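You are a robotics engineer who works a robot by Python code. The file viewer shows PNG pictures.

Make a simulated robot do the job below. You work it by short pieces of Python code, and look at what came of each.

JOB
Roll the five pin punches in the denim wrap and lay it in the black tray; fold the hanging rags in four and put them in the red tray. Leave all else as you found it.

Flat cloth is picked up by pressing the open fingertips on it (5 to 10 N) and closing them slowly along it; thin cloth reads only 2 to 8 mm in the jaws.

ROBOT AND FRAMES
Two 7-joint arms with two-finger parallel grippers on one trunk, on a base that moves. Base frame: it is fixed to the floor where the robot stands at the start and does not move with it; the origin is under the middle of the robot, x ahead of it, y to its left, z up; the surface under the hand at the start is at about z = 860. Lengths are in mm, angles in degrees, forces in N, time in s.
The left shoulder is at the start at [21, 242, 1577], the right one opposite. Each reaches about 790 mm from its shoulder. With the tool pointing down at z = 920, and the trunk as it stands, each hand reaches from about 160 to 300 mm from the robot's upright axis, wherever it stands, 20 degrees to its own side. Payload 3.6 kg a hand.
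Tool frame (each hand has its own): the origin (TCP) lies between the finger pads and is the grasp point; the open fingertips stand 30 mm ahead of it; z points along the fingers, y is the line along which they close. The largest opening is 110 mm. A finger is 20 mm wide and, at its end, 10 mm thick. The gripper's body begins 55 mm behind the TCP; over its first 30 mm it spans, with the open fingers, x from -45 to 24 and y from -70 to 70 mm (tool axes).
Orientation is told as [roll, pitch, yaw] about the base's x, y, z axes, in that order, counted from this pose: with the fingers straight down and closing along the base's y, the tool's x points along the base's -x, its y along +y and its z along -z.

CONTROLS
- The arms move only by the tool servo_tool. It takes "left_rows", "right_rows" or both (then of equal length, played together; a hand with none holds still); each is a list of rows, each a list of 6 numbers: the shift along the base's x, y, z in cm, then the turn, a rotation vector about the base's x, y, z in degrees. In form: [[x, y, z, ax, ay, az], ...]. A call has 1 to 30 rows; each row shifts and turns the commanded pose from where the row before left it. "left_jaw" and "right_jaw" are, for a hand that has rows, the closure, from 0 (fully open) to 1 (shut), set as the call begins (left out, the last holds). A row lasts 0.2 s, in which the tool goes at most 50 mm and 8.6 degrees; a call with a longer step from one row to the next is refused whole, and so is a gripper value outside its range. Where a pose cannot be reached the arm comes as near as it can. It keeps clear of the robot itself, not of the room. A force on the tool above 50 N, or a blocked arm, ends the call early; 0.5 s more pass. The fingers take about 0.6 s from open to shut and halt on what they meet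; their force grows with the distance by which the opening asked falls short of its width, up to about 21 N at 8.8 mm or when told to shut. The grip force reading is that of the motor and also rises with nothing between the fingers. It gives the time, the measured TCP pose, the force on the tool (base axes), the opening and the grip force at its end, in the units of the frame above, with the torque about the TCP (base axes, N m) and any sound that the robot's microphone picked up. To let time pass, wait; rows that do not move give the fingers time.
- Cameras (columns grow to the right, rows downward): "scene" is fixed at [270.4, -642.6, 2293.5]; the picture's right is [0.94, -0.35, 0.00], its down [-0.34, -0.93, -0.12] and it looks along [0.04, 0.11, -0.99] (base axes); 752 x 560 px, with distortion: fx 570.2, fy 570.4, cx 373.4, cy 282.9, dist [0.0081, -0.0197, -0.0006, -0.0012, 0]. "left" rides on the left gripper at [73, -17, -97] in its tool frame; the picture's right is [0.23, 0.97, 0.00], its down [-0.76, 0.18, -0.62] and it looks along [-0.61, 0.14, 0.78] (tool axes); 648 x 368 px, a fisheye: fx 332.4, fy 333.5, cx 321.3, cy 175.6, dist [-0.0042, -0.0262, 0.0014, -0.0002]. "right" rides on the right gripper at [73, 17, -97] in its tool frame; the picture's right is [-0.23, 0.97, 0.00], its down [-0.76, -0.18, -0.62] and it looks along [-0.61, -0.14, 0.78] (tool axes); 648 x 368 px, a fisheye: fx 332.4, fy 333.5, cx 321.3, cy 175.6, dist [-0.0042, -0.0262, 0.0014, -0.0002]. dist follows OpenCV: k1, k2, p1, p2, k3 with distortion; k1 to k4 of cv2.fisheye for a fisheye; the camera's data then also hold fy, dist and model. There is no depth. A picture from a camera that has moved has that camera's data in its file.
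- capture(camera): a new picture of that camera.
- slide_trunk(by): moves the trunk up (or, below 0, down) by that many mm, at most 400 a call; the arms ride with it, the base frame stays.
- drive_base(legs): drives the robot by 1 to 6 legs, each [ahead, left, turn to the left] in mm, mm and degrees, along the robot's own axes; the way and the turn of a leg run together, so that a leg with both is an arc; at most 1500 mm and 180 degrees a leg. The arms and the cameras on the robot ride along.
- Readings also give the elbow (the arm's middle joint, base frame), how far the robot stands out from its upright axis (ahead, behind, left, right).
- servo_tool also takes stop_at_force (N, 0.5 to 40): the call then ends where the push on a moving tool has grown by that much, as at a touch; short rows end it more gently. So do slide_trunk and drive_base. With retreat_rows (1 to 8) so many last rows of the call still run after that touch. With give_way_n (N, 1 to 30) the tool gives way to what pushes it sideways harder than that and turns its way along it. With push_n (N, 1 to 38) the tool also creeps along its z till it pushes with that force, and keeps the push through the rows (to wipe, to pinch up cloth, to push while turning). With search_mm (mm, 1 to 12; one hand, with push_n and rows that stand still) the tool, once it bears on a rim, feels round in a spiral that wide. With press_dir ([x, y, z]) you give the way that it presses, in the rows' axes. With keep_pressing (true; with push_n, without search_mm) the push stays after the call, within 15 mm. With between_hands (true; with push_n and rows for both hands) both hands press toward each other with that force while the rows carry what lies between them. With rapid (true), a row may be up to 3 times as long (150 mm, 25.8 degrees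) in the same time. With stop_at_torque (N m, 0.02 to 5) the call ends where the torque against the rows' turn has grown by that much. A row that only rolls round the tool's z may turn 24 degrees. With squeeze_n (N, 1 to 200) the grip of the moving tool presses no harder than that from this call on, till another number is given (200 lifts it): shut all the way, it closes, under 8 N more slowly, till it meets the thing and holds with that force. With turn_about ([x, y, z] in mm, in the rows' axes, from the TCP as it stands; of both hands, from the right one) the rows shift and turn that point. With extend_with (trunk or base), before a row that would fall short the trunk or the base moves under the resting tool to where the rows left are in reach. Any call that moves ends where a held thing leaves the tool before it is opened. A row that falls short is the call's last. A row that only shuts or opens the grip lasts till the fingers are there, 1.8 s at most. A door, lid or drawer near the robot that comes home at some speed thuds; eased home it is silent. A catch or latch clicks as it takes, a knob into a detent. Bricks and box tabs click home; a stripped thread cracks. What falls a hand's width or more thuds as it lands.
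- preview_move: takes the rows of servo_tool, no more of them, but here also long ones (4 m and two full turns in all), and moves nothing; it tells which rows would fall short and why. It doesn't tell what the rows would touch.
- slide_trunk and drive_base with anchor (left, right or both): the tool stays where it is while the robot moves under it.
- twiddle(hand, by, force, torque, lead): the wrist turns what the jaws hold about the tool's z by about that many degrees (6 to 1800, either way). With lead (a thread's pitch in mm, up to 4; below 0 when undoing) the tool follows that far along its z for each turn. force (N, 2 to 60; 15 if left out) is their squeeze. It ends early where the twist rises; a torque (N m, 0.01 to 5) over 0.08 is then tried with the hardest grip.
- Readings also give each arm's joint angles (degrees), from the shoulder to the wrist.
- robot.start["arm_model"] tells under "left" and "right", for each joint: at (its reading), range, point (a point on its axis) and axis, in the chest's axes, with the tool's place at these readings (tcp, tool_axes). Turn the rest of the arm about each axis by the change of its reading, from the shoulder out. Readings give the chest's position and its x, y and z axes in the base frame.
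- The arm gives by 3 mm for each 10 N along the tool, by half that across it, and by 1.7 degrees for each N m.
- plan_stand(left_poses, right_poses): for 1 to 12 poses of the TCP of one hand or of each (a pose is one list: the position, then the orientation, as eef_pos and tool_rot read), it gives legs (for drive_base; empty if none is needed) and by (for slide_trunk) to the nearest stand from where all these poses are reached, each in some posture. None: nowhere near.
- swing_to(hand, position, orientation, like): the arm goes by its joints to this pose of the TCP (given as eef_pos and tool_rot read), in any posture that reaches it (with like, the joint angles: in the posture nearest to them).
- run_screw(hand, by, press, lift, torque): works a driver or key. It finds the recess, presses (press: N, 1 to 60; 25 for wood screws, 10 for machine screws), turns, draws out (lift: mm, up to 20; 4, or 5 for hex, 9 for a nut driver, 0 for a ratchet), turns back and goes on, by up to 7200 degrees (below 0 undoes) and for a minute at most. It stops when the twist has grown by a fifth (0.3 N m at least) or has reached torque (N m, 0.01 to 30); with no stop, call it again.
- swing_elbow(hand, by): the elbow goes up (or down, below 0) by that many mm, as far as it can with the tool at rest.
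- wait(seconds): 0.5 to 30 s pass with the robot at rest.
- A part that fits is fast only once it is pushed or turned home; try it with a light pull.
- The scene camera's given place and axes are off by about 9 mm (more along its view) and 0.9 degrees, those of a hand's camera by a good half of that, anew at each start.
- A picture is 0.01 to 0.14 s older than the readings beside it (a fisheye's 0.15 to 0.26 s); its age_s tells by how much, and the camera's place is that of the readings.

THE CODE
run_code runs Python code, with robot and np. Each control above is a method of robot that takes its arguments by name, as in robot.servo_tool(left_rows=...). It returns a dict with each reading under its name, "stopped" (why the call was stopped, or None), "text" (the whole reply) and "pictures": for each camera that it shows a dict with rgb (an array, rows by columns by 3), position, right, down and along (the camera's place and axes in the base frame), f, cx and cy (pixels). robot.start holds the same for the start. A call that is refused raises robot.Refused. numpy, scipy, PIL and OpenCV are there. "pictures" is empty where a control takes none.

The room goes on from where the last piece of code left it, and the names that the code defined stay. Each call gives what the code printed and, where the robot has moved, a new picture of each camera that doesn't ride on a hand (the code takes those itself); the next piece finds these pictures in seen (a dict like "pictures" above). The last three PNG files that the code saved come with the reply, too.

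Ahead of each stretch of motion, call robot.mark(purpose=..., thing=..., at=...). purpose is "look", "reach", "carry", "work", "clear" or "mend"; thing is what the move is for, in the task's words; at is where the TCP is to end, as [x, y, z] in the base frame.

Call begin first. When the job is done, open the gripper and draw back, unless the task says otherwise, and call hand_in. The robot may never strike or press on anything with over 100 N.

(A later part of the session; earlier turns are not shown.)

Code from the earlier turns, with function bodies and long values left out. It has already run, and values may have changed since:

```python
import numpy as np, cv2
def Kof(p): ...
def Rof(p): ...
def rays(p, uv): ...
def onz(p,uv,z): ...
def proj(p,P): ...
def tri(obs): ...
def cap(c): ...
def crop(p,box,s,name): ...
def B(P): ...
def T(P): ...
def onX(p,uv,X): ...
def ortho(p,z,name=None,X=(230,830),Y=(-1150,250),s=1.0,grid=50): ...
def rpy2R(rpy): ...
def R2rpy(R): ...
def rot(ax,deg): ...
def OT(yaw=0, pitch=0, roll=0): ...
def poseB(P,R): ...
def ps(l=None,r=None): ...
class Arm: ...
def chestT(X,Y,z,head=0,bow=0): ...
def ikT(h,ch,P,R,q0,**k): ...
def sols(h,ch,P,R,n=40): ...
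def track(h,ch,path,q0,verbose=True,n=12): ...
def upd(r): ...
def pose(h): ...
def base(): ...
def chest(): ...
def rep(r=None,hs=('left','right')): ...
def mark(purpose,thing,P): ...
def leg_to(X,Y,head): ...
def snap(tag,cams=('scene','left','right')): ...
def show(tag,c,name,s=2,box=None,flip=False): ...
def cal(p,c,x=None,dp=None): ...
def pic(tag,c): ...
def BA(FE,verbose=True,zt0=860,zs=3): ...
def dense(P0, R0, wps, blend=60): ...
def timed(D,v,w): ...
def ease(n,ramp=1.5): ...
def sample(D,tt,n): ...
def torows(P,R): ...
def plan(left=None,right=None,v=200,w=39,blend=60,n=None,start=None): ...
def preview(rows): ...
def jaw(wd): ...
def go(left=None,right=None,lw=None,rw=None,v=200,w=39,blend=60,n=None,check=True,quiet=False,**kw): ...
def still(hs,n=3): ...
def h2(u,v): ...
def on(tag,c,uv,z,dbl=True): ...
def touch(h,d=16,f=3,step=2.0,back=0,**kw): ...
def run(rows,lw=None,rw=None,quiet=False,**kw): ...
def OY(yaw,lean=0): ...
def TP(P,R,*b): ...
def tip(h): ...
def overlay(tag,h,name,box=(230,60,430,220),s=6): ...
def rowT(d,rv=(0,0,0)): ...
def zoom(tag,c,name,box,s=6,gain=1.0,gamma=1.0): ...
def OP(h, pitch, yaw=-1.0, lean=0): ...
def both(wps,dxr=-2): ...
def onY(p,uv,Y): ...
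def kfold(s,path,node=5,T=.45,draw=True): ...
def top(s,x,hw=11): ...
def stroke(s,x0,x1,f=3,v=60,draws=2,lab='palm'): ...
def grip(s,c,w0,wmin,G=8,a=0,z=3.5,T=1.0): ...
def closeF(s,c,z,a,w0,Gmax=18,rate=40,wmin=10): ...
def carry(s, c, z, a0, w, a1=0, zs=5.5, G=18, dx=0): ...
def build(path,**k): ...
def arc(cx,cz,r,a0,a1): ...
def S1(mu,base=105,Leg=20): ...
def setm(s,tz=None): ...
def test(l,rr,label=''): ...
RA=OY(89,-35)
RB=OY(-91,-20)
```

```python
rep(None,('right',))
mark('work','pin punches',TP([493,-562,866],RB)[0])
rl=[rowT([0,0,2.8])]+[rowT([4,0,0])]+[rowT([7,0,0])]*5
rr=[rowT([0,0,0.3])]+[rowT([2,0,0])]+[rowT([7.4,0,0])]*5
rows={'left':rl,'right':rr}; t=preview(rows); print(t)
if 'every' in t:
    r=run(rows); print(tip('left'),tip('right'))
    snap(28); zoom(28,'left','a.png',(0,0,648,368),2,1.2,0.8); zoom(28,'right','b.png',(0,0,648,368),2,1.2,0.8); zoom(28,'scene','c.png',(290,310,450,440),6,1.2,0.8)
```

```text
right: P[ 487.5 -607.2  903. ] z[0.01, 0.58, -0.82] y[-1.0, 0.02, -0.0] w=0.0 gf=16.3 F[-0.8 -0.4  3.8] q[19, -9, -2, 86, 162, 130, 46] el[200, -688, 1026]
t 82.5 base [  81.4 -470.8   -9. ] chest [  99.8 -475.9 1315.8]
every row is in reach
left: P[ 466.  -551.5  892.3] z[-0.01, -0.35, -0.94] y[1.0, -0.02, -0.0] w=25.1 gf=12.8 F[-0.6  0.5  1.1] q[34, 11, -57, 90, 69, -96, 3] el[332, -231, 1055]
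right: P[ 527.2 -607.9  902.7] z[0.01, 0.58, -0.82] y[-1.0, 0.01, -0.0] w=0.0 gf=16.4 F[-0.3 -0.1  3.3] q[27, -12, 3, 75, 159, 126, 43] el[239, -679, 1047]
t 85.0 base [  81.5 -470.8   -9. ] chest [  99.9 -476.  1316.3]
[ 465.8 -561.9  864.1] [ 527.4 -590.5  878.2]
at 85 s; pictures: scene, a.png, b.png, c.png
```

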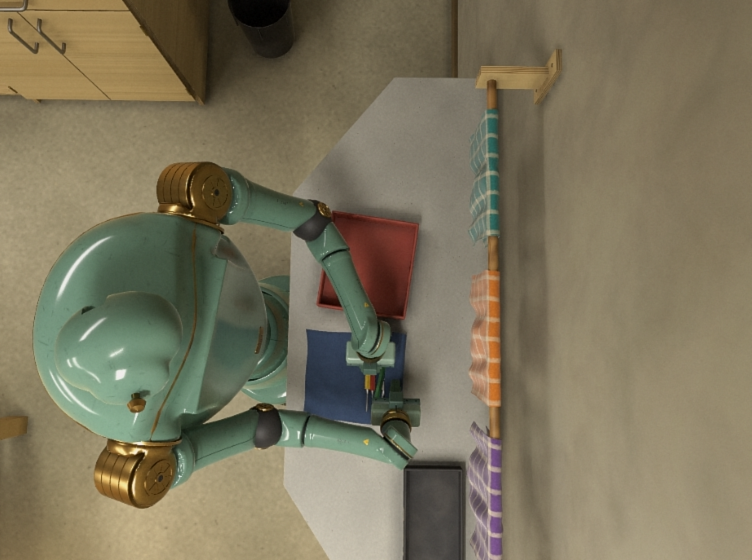

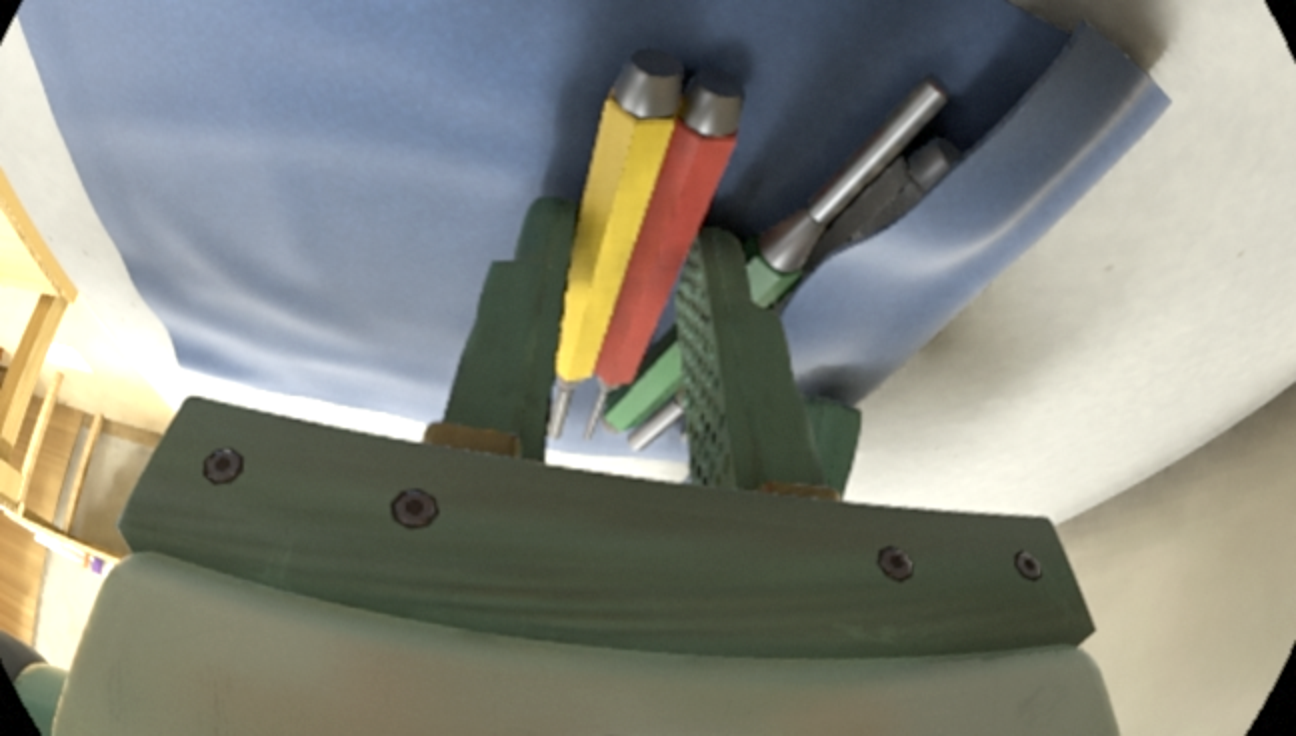

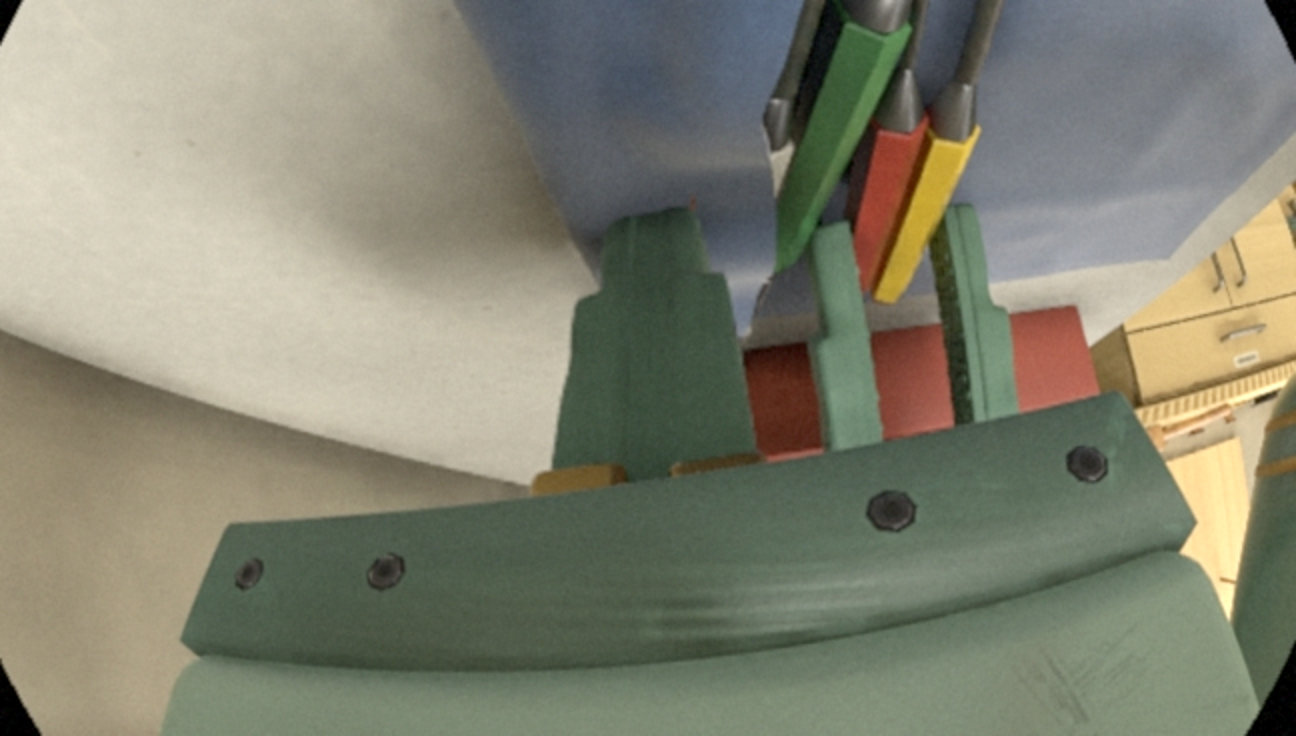

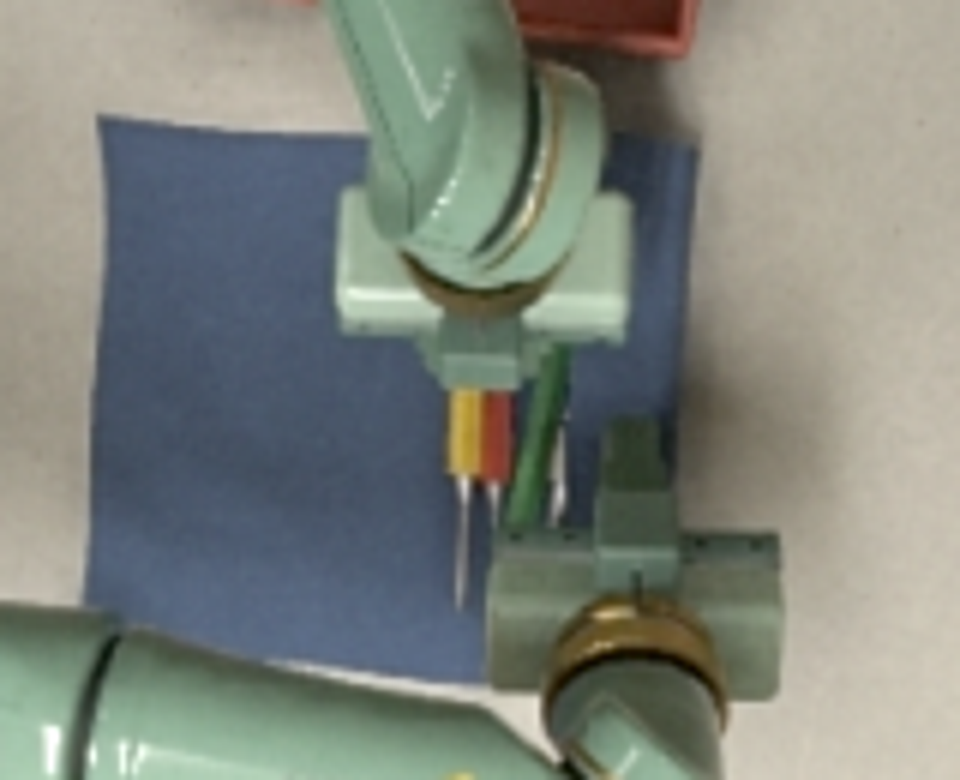

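```python
mark('mend','pin punches',TP([493,-593,865],RB)[0])
rl=[rowT([-7,-4,0.7]),rowT([-4,-13,0]),rowT([0,-14,0]),rowT([5,0,0]),rowT([6,0,0])]+[rowT([6,0,0])]*3
rr=[[0]*6]*5+[rowT([6.3,0,0])]*3
rows={'left':rl,'right':rr}; t=preview(rows); print(t)
if 'every' in t:
    r=run(rows); print(tip('left'),tip('right'))
    snap(29); zoom(29,'left','a.png',(0,0,648,368),2,1.2,0.8); zoom(29,'right','b.png',(0,0,648,368),2,1.2,0.8); zoom(29,'scene','c.png',(290,310,450,440),6,1.2,0.8)
```

```text
every row is in reach
left: P[ 484.2 -582.6  892.6] z[-0.01, -0.34, -0.94] y[1.0, -0.02, -0.0] w=24.8 gf=11.9 F[-2.   0.2 -1.3] q[37, 5, -57, 81, 69, -94, 0] el[344, -265, 1065]
right: P[ 545.9 -608.2  903.1] z[0.01, 0.58, -0.82] y[-1.0, 0.01, -0.0] w=0.0 gf=16.4 F[ 0.5 -0.2  3.2] q[31, -13, 5, 69, 159, 123, 44] el[257, -678, 1058]
t 87.2 base [  81.4 -470.8   -9. ] chest [ 100.3 -476.1 1316.3]
[ 483.9 -592.9  864.4] [ 546.2 -590.8  878.6]
at 87 s; pictures: scene, a.png, b.png, c.png
```

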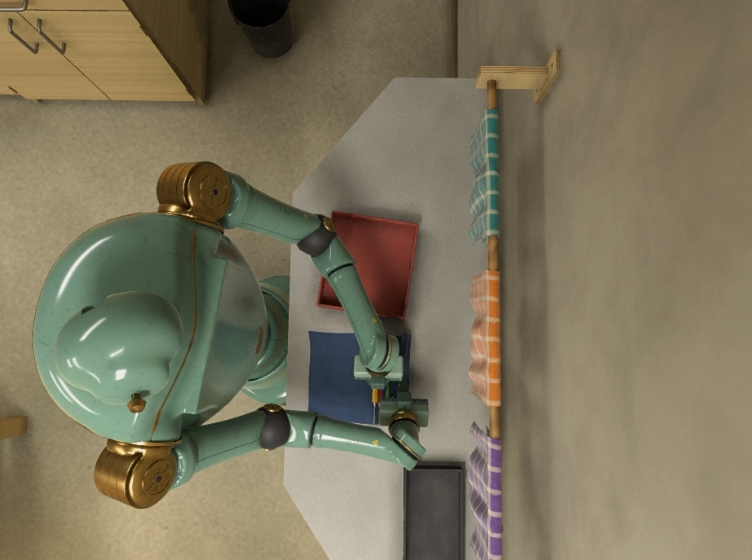

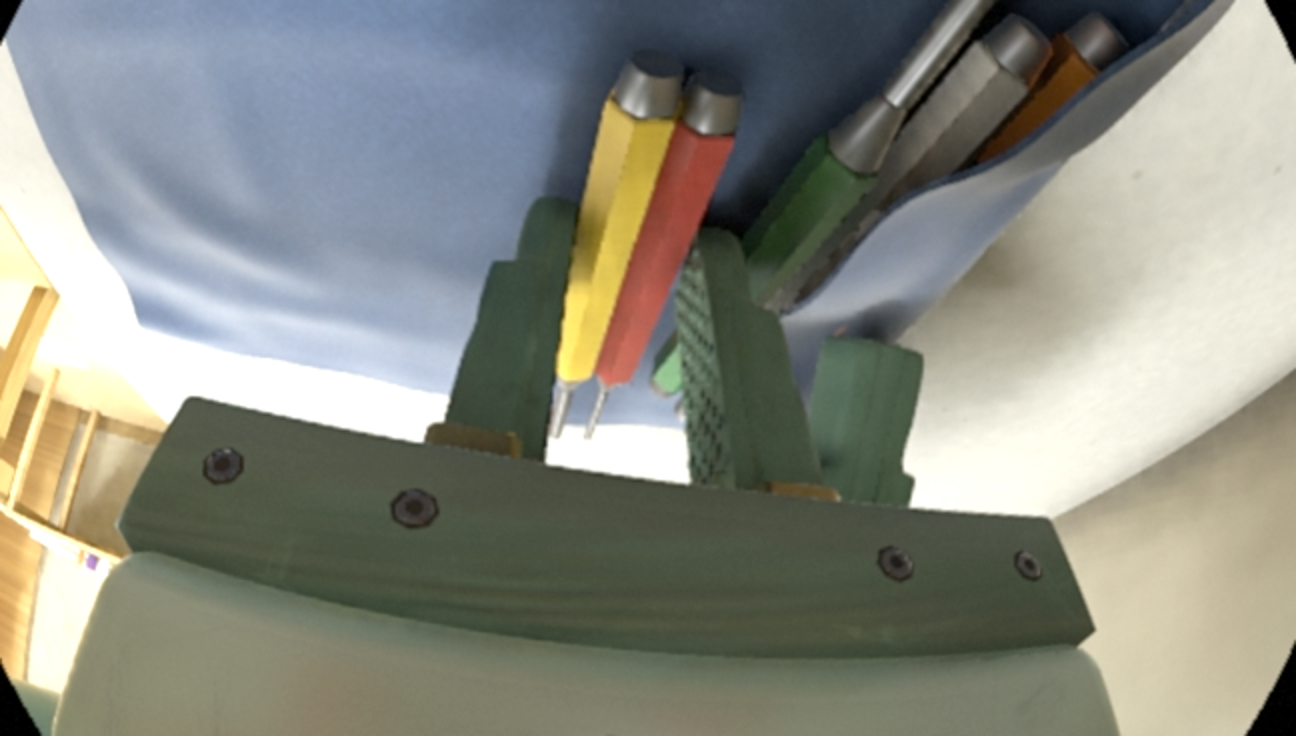

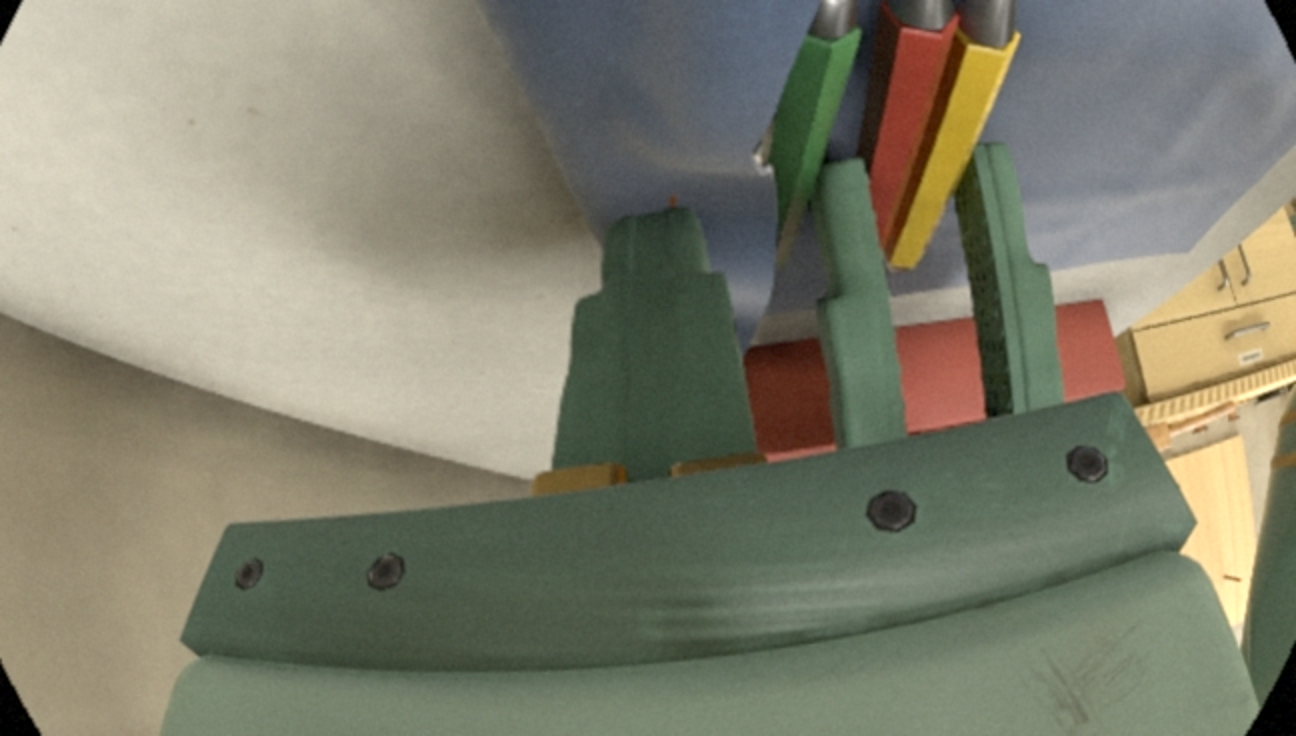

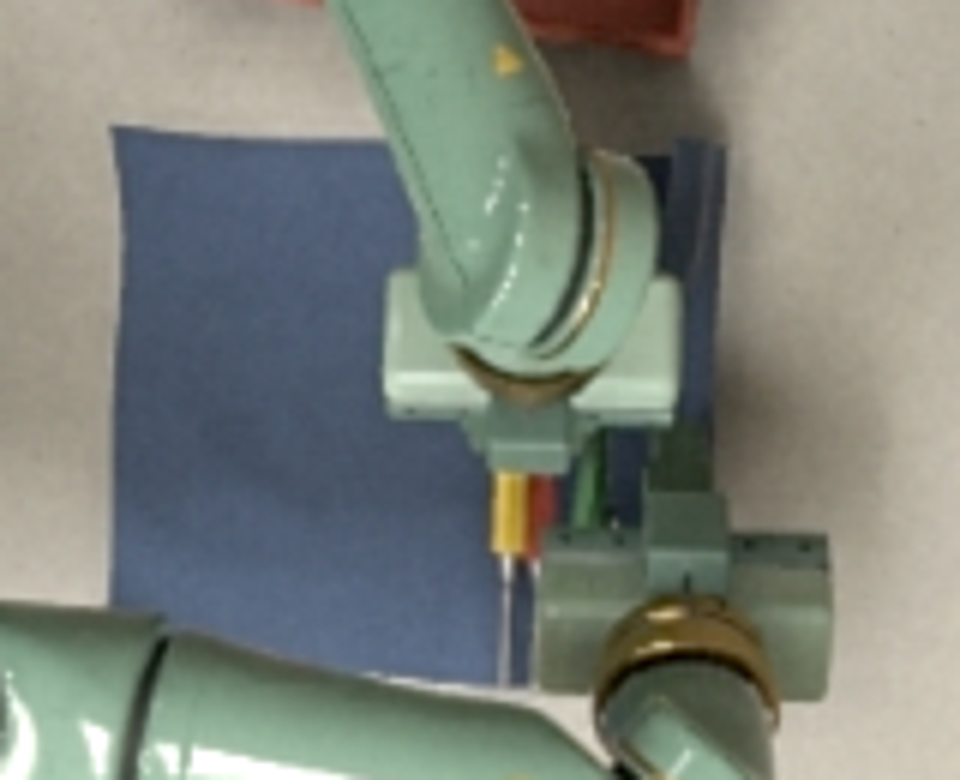

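```python
print('L green',on(29,'left',[(852,155),(780,245),(668,380)],866.5),'white',on(29,'left',[(1003,72),(905,170)],866.5),'orange',on(29,'left',[(1078,62)],866.5))
print('L pair',on(29,'left',[(640,110),(577,375),(706,130),(614,378)],868))
print('R green',on(29,'right',[(833,35),(795,190)],866.5),'flap edge',on(29,'right',[(820,5),(757,155),(772,175),(778,250)],874),'pair',on(29,'right',[(920,20),(988,38)],868))
print('scene',T(onz(pic(29,'scene'),[(290+x/6-0.5,310+y/6-0.5) for x,y in [(110,128),(112,600),(725,148),(715,400),(672,140),(592,440),(590,520),(505,684)]],868)))
print('flap L corner',T(tri([(pic(29,'scene'),(290+672/6-0.5,310+140/6-0.5)),(pic(29,'left'),h2(1215,-10))])[0]))
print(tip('left'),tip('right'))
```

```text
L green [[ 521.2 -555.7  866.5]
 [ 517.  -585.3  866.5]
 [ 507.  -652.6  866.5]] white [[ 539.3 -526.8  866.5]
 [ 533.  -555.6  866.5]] orange [[ 551.9 -517.9  866.5]]
L pair [[ 479.8 -555.9  868. ]
 [ 479.9 -655.9  868. ]
 [ 492.4 -557.3  868. ]
 [ 490.9 -654.   868. ]]
R green [[ 506.4 -639.1  866.5]
 [ 513.3 -587.3  866.5]] flap edge [[ 510.9 -654.7  874. ]
 [ 522.3 -617.5  874. ]
 [ 519.7 -609.1  874. ]
 [ 519.2 -572.1  874. ]] pair [[ 491.7 -642.1  868. ]
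 [ 477.3 -635.7  868. ]]
scene [[ 307.8 -469.2  868. ]
 [ 313.5 -661.5  868. ]
 [ 563.  -474.4  868. ]
 [ 559.5 -577.6  868. ]
 [ 541.  -471.3  868. ]
 [ 509.1 -594.5  868. ]
 [ 508.6 -626.8  868. ]
 [ 474.6 -693.1  868. ]]
flap L corner [ 539.1 -478.8  898.1]
[ 483.9 -592.9  864.4] [ 546.2 -590.8  878.6]
at 87 s; pictures: none, as the robot has not moved
```

```python
P,R=pose('left'); piv=np.array([503,-593,P[2]])
def yawed(a): Q=rot([0,0,1],a); return (piv+Q@(P-piv),Q@R)
mark('mend','pin punches',yawed(11.5)[0])
rows=plan(left=[yawed(6),yawed(11.5)],w=14); t=preview(rows); print(t)
if 'every' in t:
    r=run(rows); print(tip('left'),tip('right'))
    snap(30); zoom(30,'left','a.png',(0,0,648,368),2,1.2,0.8); zoom(30,'right','b.png',(0,0,648,368),2,1.2,0.8); zoom(30,'scene','c.png',(290,310,450,440),6,1.2,0.8)
```

```text
every row is in reach
left: P[ 482.  -586.5  892.9] z[0.05, -0.33, -0.94] y[0.98, 0.18, -0.01] w=24.8 gf=11.8 F[-1.3  0.  -1.8] q[35, 5, -57, 83, 63, -94, 13] el[335, -268, 1059]
t 89.0 base [  81.4 -470.8   -9. ] chest [ 100.1 -476.2 1316.3]
[ 483.7 -596.6  864.7] [ 546.1 -590.8  878.6]
at 89 s; pictures: scene, a.png, b.png, c.png
```

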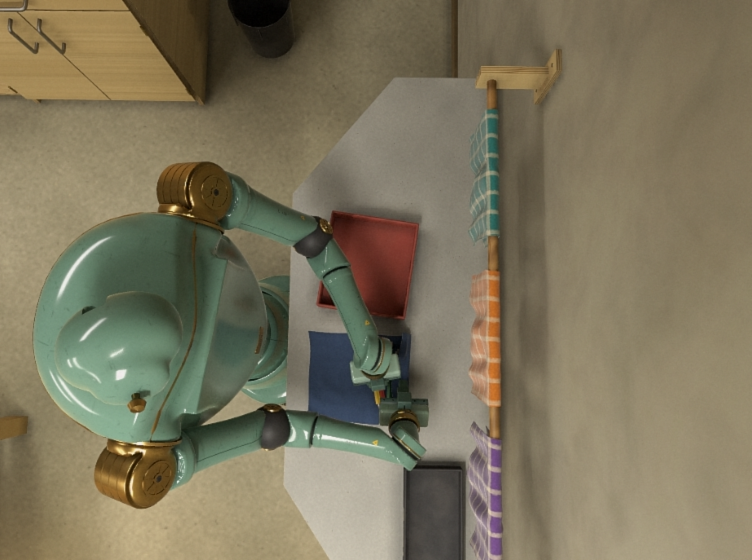

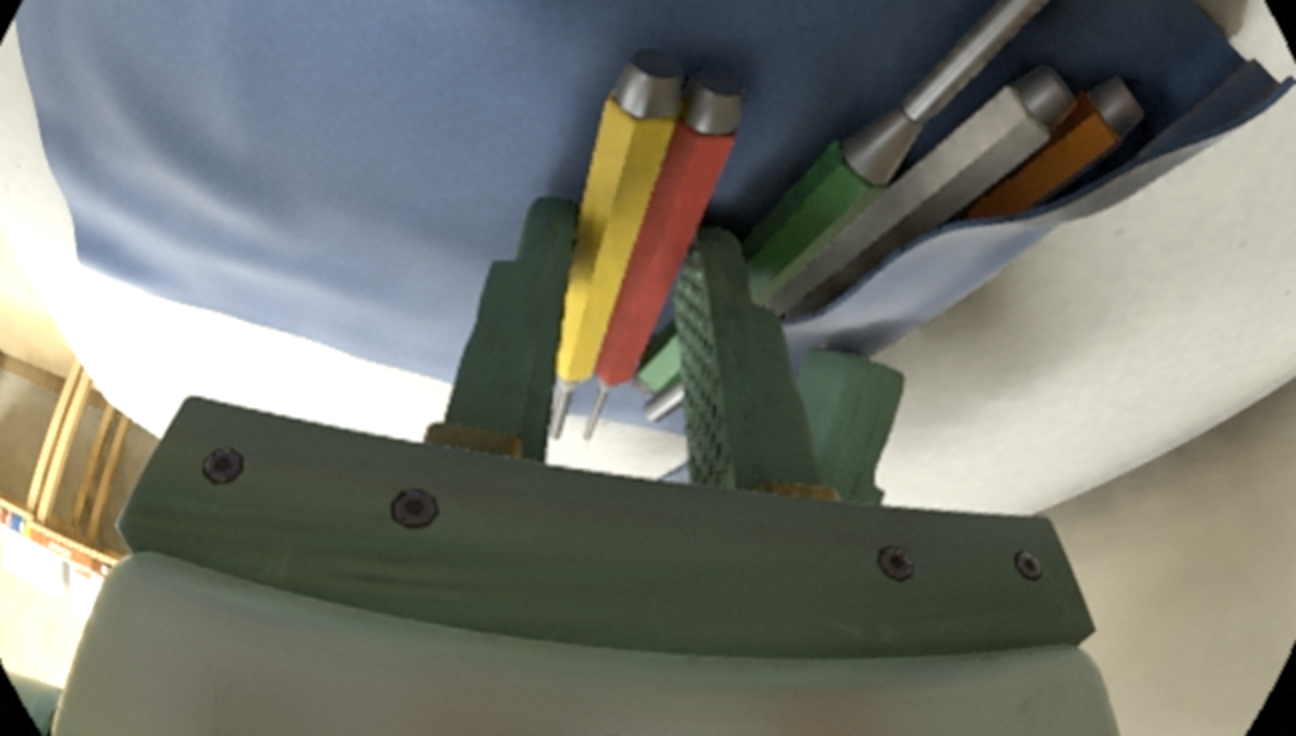

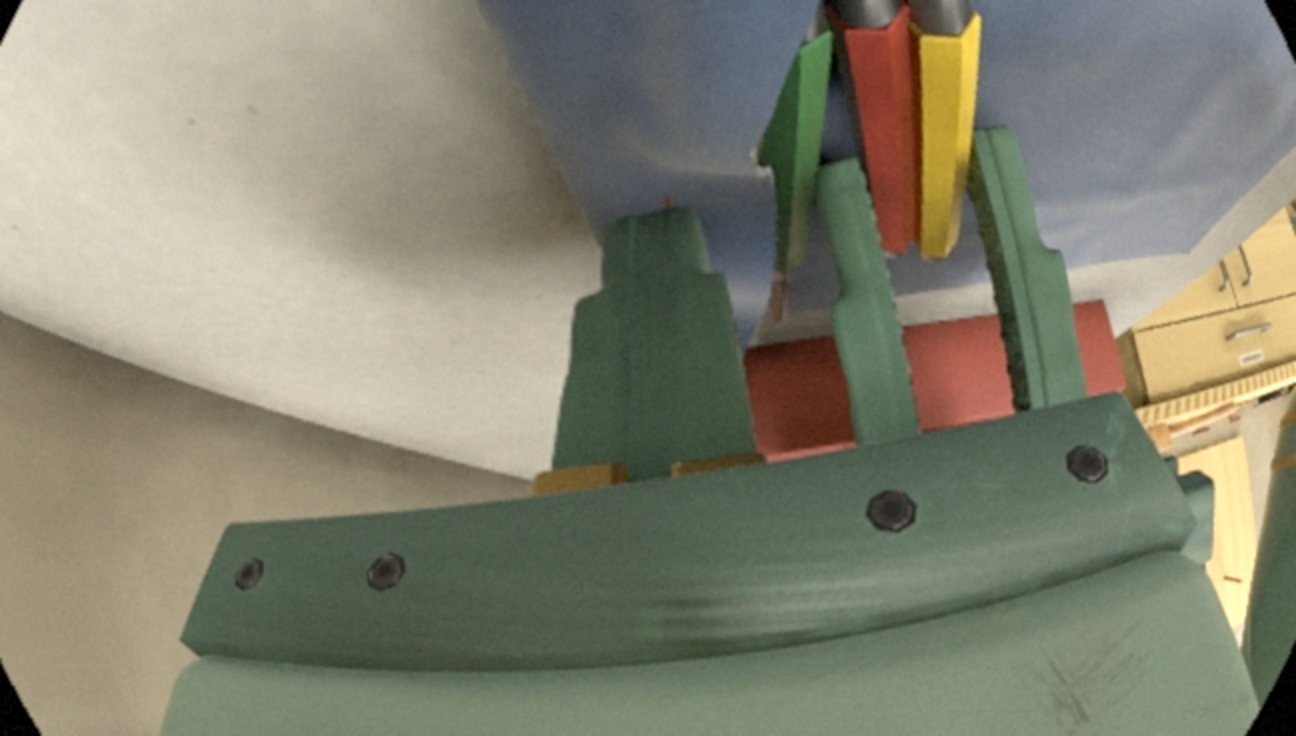

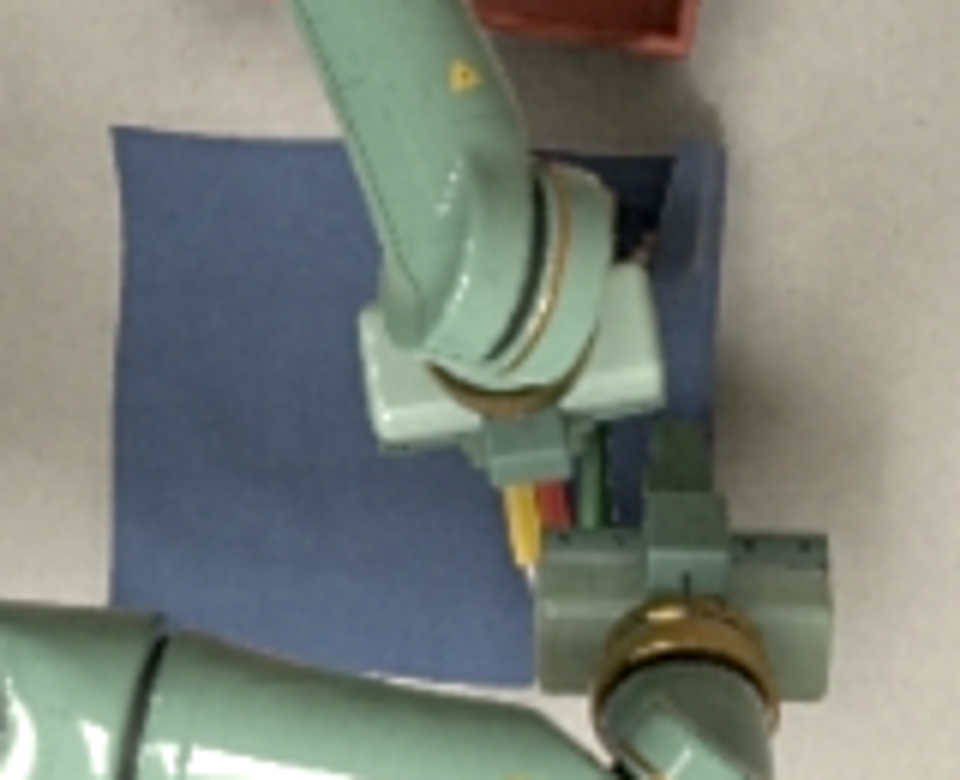

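```python
print('L green',on(30,'left',[(868,165),(790,250),(655,378)],866.5),'white',on(30,'left',[(1025,112),(900,210),(652,412)],866.5),'orange',on(30,'left',[(1100,118)],866.5))
print('R green',on(30,'right',[(812,40),(790,190),(778,315)],866.5))
S=pic(30,'scene'); sc=lambda x,y:(290+x/6-0.5,310+y/6-0.5)
print('flap L corner',T(tri([(S,sc(675,140)),(pic(30,'left'),h2(1292,82))])[0]), 'bight',T(tri([(S,sc(725,148)),(pic(30,'left'),h2(1255,62))])[0]))
for uv in [(1130,170),(1020,218),(945,225),(880,265),(830,300),(785,320)]:
    print(uv,[on(30,'left',[uv],z)[0].tolist() and np.round(on(30,'left',[uv],z)[0]).tolist() for z in (875,885,895)])
print('scene edge',T(onz(S,[sc(675,140),sc(660,210),sc(650,260),sc(612,450)],890)))
```

```text
L green [[ 517.5 -553.   866.5]
 [ 517.8 -582.6  866.5]
 [ 514.3 -650.7  866.5]] white [[ 535.6 -524.6  866.5]
 [ 531.2 -559.6  866.5]
 [ 522.4 -672.   866.5]] orange [[ 550.3 -515.2  866.5]]
R green [[ 510.1 -638.6  866.5]
 [ 514.6 -587.7  866.5]
 [ 518.8 -498.3  866.5]]
flap L corner [ 541.3 -474.5  897.9] bight [ 562.9 -476.4  872.4]
(1130, 170) [[558.0, -517.0, 875.0], [546.0, -514.0, 885.0], [534.0, -511.0, 895.0]]
(1020, 218) [[548.0, -541.0, 875.0], [537.0, -535.0, 885.0], [526.0, -530.0, 895.0]]
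(945, 225) [[535.0, -552.0, 875.0], [526.0, -545.0, 885.0], [516.0, -538.0, 895.0]]
(880, 265) [[531.0, -569.0, 875.0], [522.0, -560.0, 885.0], [513.0, -551.0, 895.0]]
(830, 300) [[529.0, -584.0, 875.0], [521.0, -574.0, 885.0], [512.0, -563.0, 895.0]]
(785, 320) [[525.0, -596.0, 875.0], [516.0, -584.0, 885.0], [508.0, -572.0, 895.0]]
scene edge [[ 541.3 -471.8  890. ]
 [ 535.4 -500.3  890. ]
 [ 531.5 -520.6  890. ]
 [ 516.8 -597.   890. ]]
at 89 s; pictures: none, as the robot has not moved
```

```python
mark('carry','pin punches',TP([524,-562,878],RB)[0])
def PB(x,y,z,yaw,*b): return TP([x,y,z],OY(-90+yaw,-20),*b)
rows=plan(left=[PB(479,-585,867,0,8),PB(485,-562,893,-4,12),PB(528,-560,899,-13)],v=70,w=25); t=preview(rows); print(t)
rows2=plan(left=[PB(528,-560,899,-13),PB(524.5,-561,878,-5)],v=70,w=25); print(preview(rows2))
if 'every' in t:
    r=run(rows); print(tip('left'),tip('right'))
    snap(31); zoom(31,'left','a.png',(0,0,648,368),2,1.2,0.8); zoom(31,'right','b.png',(0,0,648,368),2,1.2,0.8); zoom(31,'scene','c.png',(290,310,450,440),6,1.2,0.8)
```

```text
every row is in reach
every row is in reach
left: P[ 530.4 -549.9  926.8] z[-0.07, -0.33, -0.94] y[0.98, -0.22, 0.0] w=24.8 gf=12.0 F[ 0.  0. -2.] q[44, 9, -54, 78, 82, -100, -14] el[376, -251, 1091]
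t 91.5 base [  81.4 -470.8   -9. ] chest [ 100.3 -476.1 1316.3]
[ 528.2 -560.   898.6] [ 546.1 -590.7  878.6]
at 92 s; pictures: scene, a.png, b.png, c.png
```

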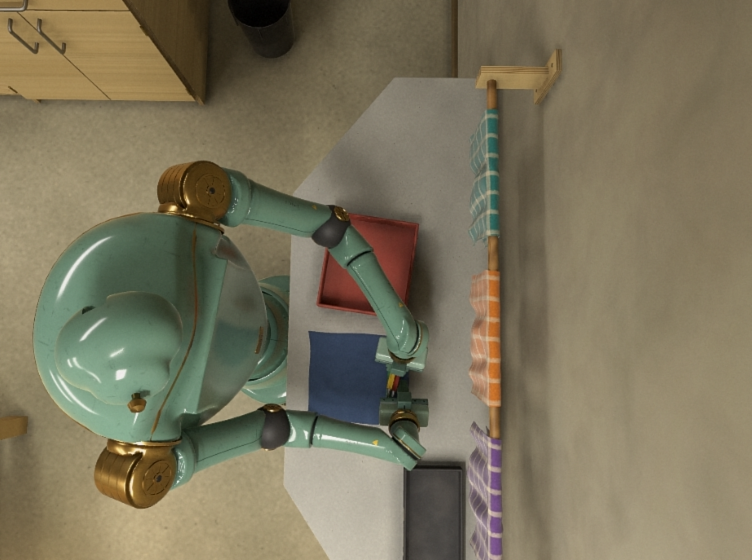

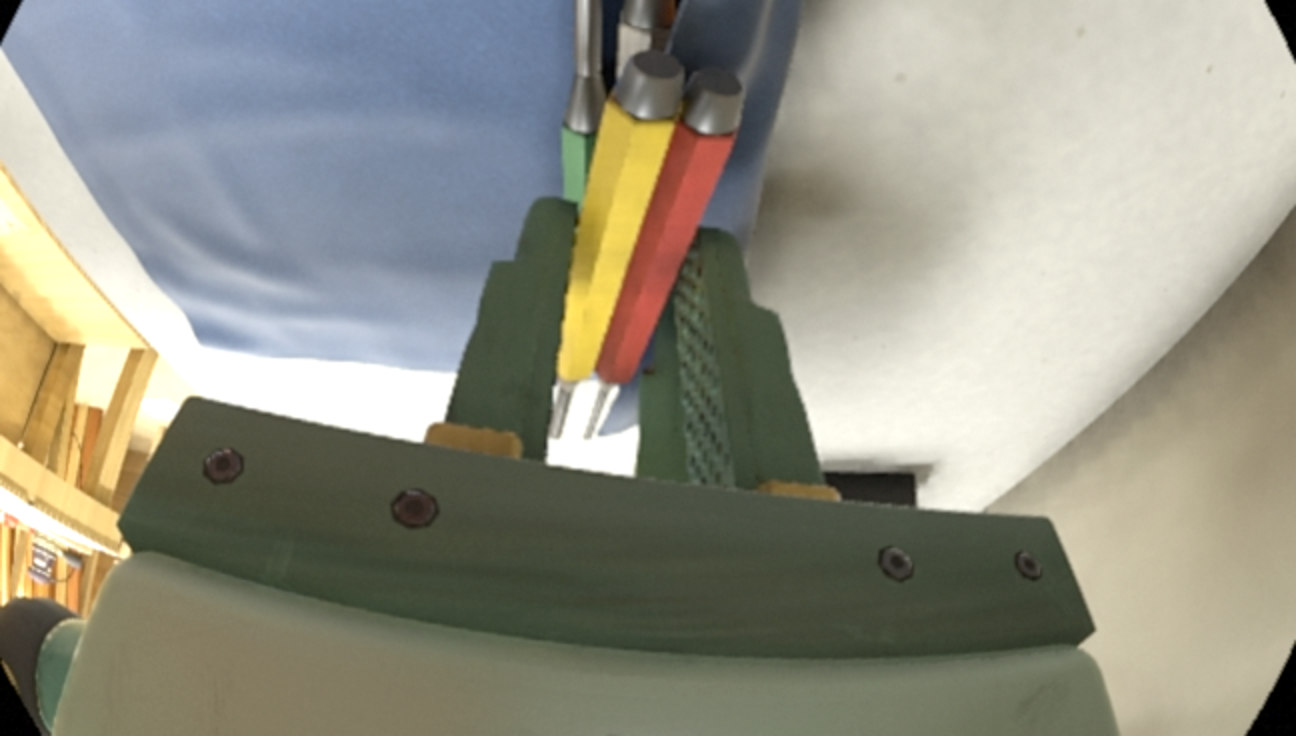

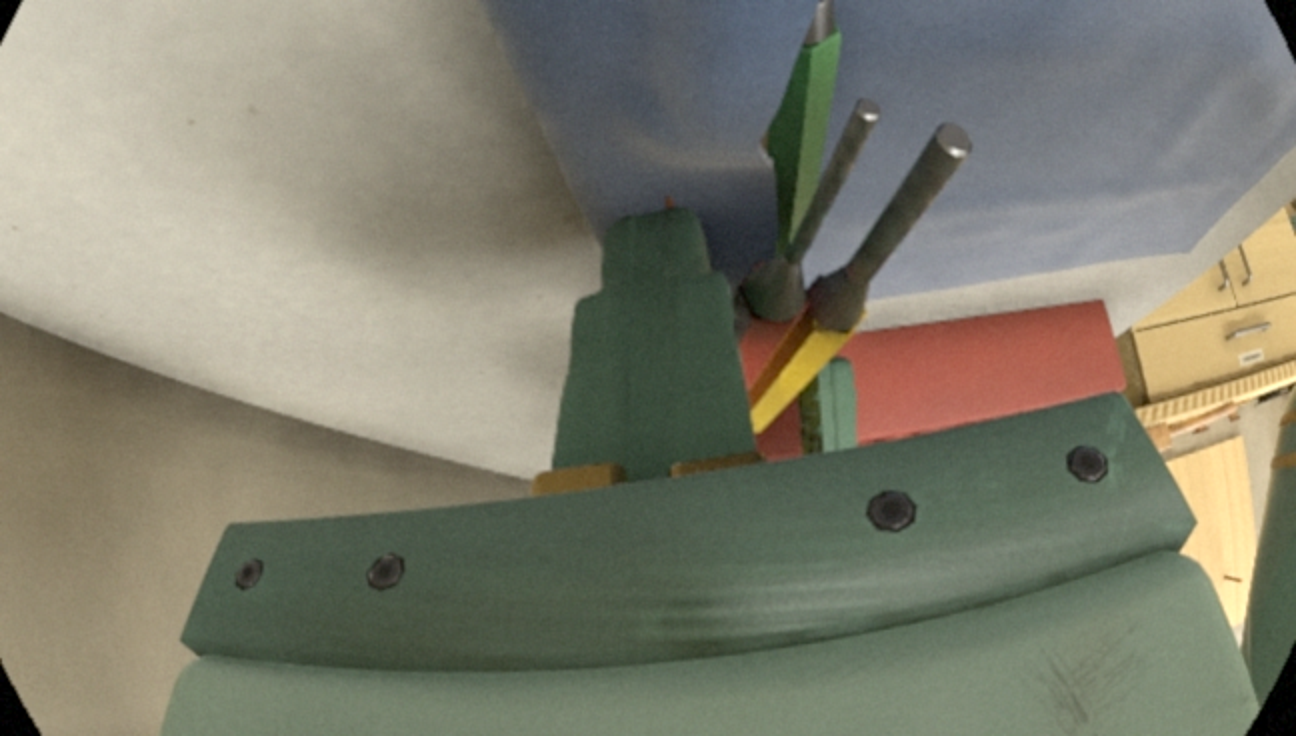

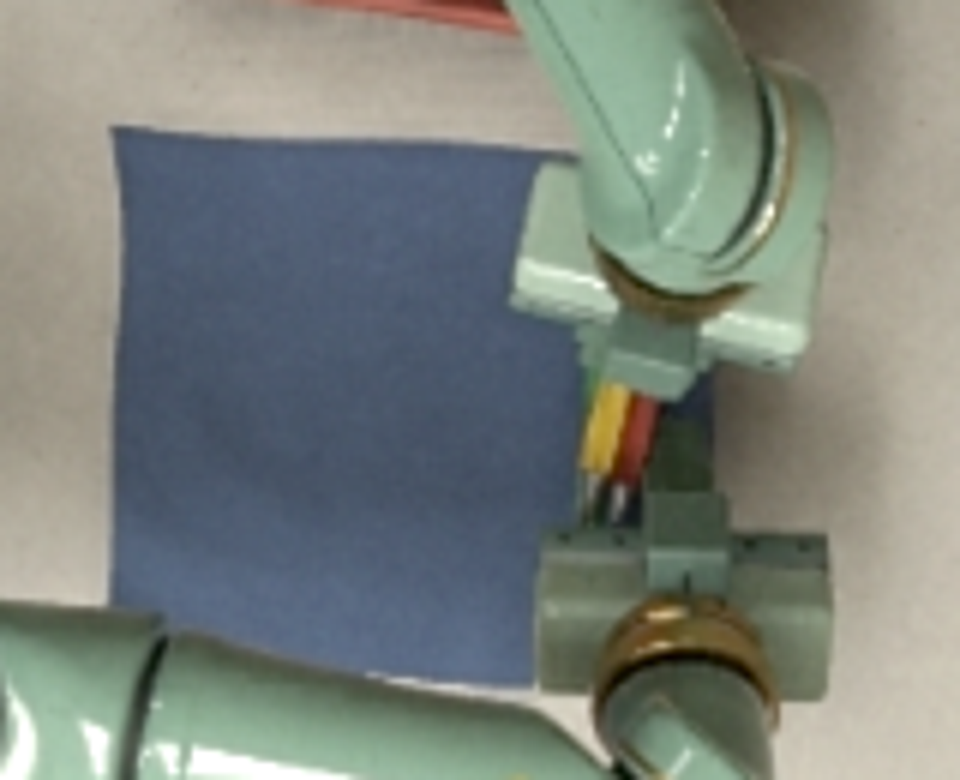

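```python
go(left=[PB(526.5,-560,888,-10),PB(523.5,-561,880.5,-5)],v=40,w=15)
r=touch('left',d=6,f=2.5,step=1.0); print(tip('left'))
snap(32); zoom(32,'left','a.png',(0,0,648,368),2,1.2,0.8); zoom(32,'right','b.png',(0,0,648,368),2,1.2,0.8); zoom(32,'scene','c.png',(290,310,450,440),6,1.2,0.8)
```

```text
left: P[ 524.5 -551.   909.1] z[-0.03, -0.34, -0.94] y[1.0, -0.09, 0.0] w=24.8 gf=11.9 F[ 0.3  0.4 -1.5] q[42, 9, -54, 79, 76, -96, -8] el[365, -249, 1081]
t 95.1 base [  81.5 -470.8   -9. ] chest [ 100.3 -476.1 1316.3]
STOPPED: stopped in row 6 (left hand): the force on the tool changed by as much as was asked; the commanded pose now lies on the row's line, as far along as the tool got
left: P[ 524.9 -551.4  906. ] z[-0.03, -0.34, -0.94] y[1.0, -0.1, 0.0] w=24.8 gf=11.5 F[0.4 0.5 1.7] q[41, 9, -54, 78, 76, -95, -9] el[364, -249, 1080]
t 96.9 base [  81.5 -470.8   -9. ] chest [ 100.1 -476.  1316.3]
[ 523.9 -561.7  877.8]
at 97 s; pictures: scene, a.png, b.png, c.png
```

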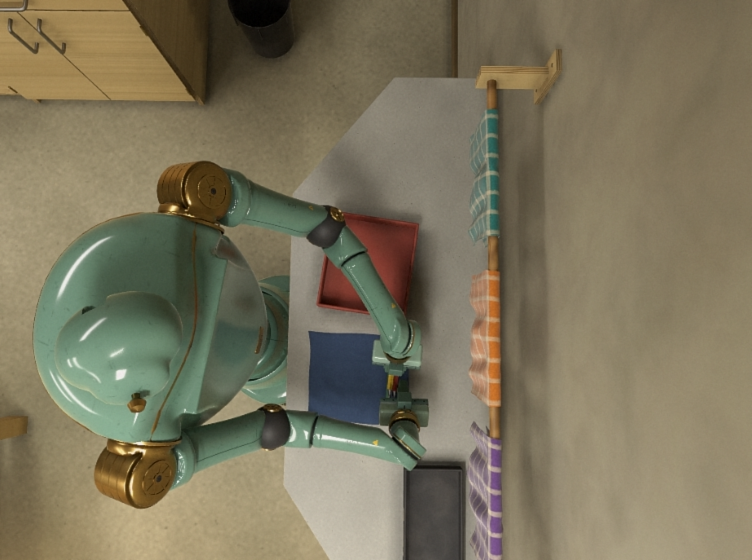

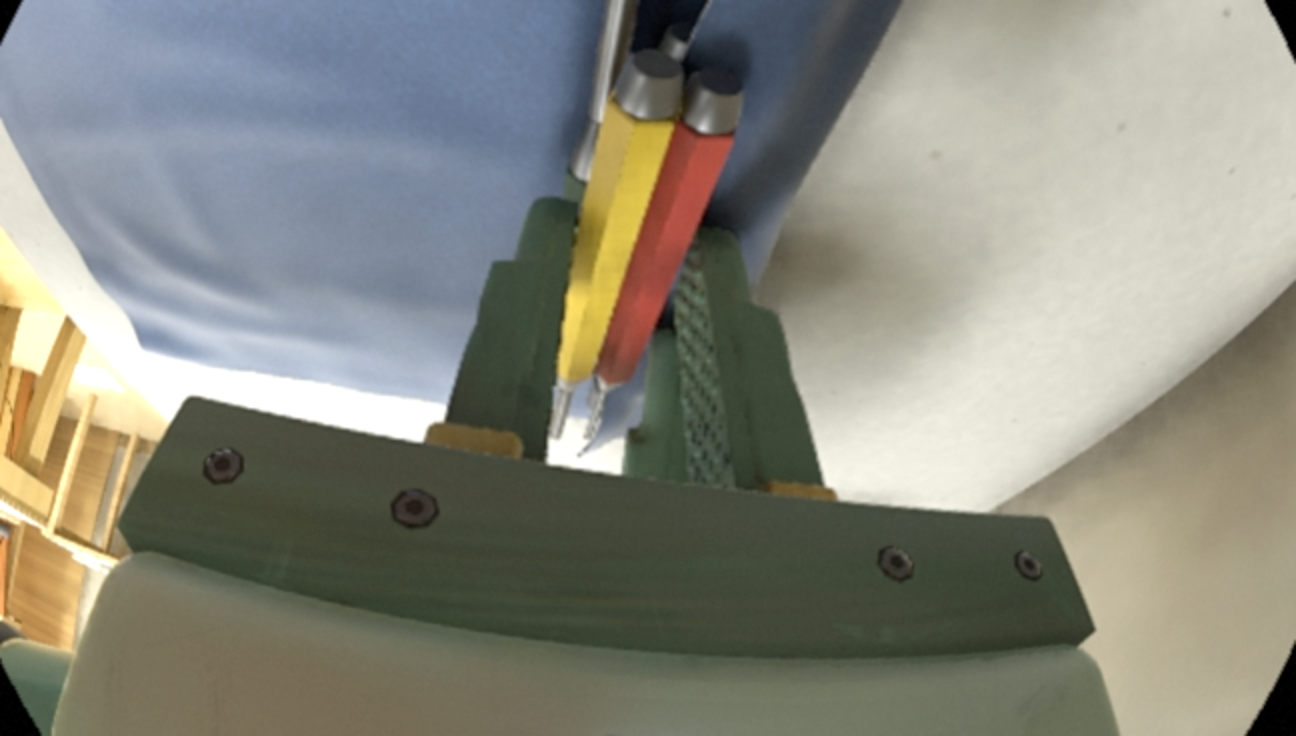

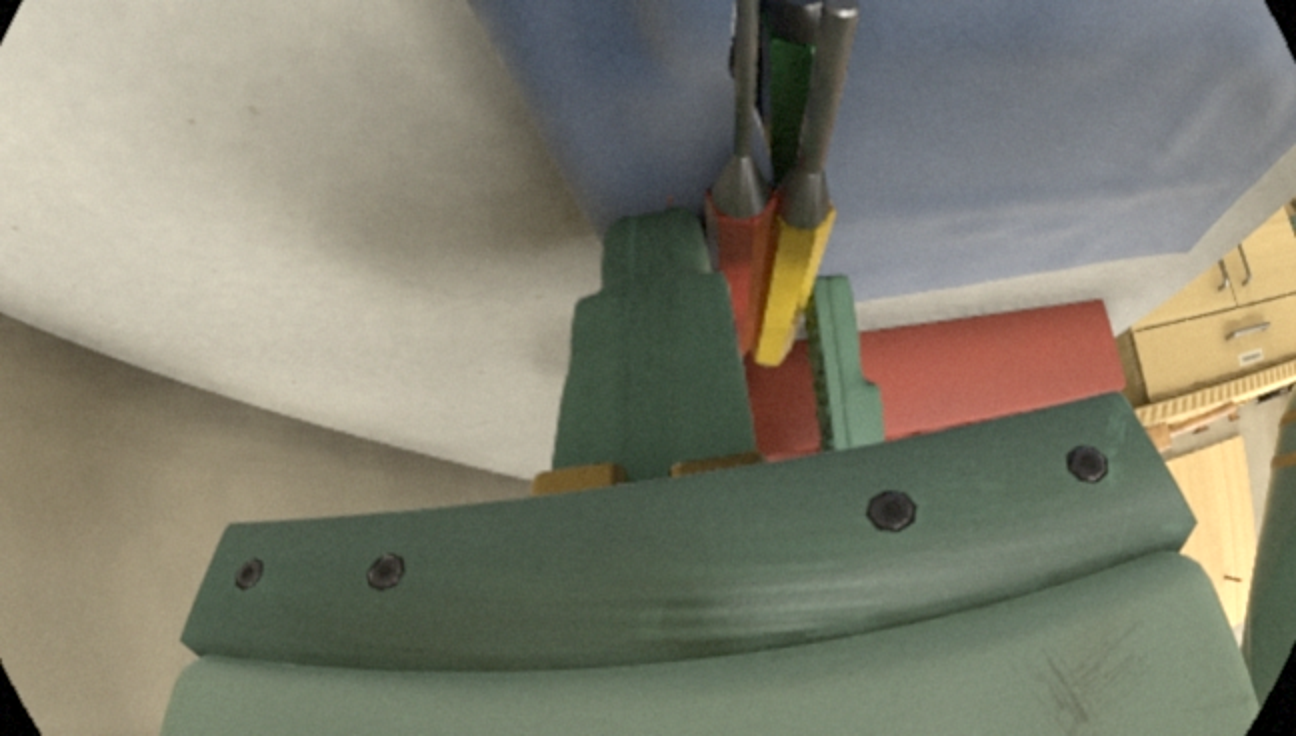

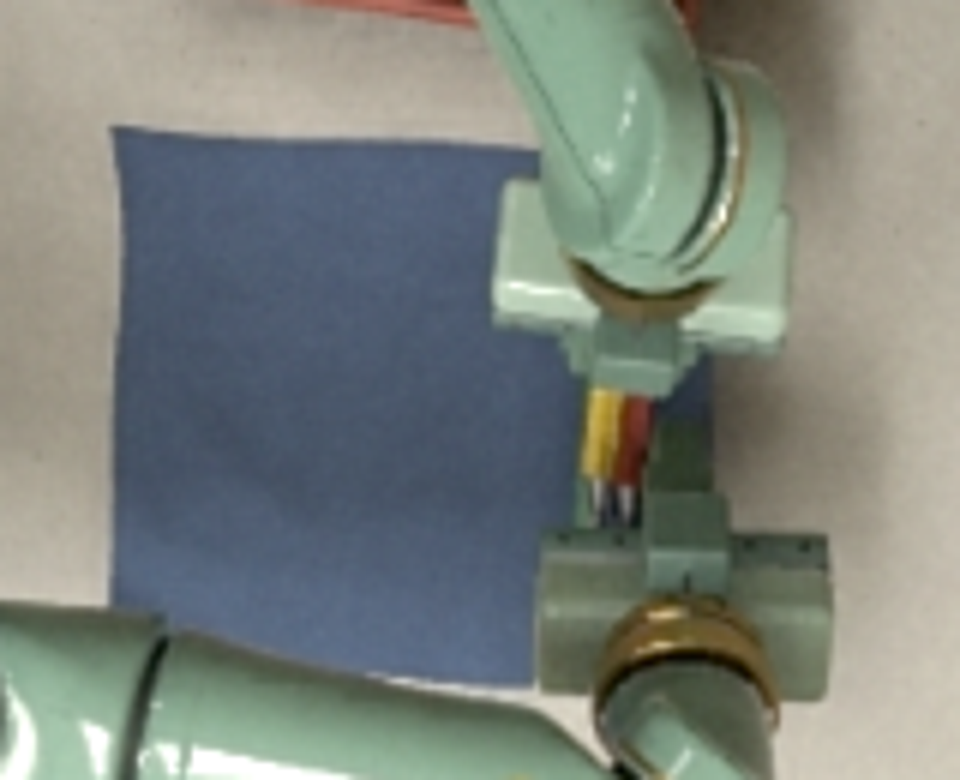

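```python
mark('clear','denim wrap',TP([545,-690,915],RA)[0])
go(right=[TP([549,-596,895],RA,10),TP([535,-690,915],RA)],v=120)
mark('carry','pin punches',TP([529,-562,877],RB)[0])
go(left=[PB(528.8,-561.7,877.6,-3.8)],v=15,w=5)
snap(33); zoom(33,'left','a.png',(0,0,648,368),2,1.2,0.8); zoom(33,'right','b.png',(0,0,648,368),2,1.2,0.8); zoom(33,'scene','c.png',(290,310,450,440),6,1.2,0.8)
```

```text
right: P[ 534.7 -706.8  939.8] z[0.01, 0.58, -0.82] y[-1.0, 0.02, -0.0] w=0.0 gf=16.1 F[-0.2 -0.1  0. ] q[33, -5, 12, 75, 147, 145, 24] el[261, -724, 1058]
t 98.8 base [  81.5 -470.8   -9. ] chest [ 100.4 -476.2 1316.3]
left: P[ 529.2 -550.8  905.8] z[-0.02, -0.34, -0.94] y[1.0, -0.06, 0.0] w=24.8 gf=11.6 F[0.2 0.3 0.9] q[41, 9, -54, 78, 75, -94, -8] el[365, -250, 1080]
t 99.8 base [  81.4 -470.8   -9. ] chest [ 100.4 -476.2 1316.3]
at 100 s; pictures: scene, a.png, b.png, c.png
```

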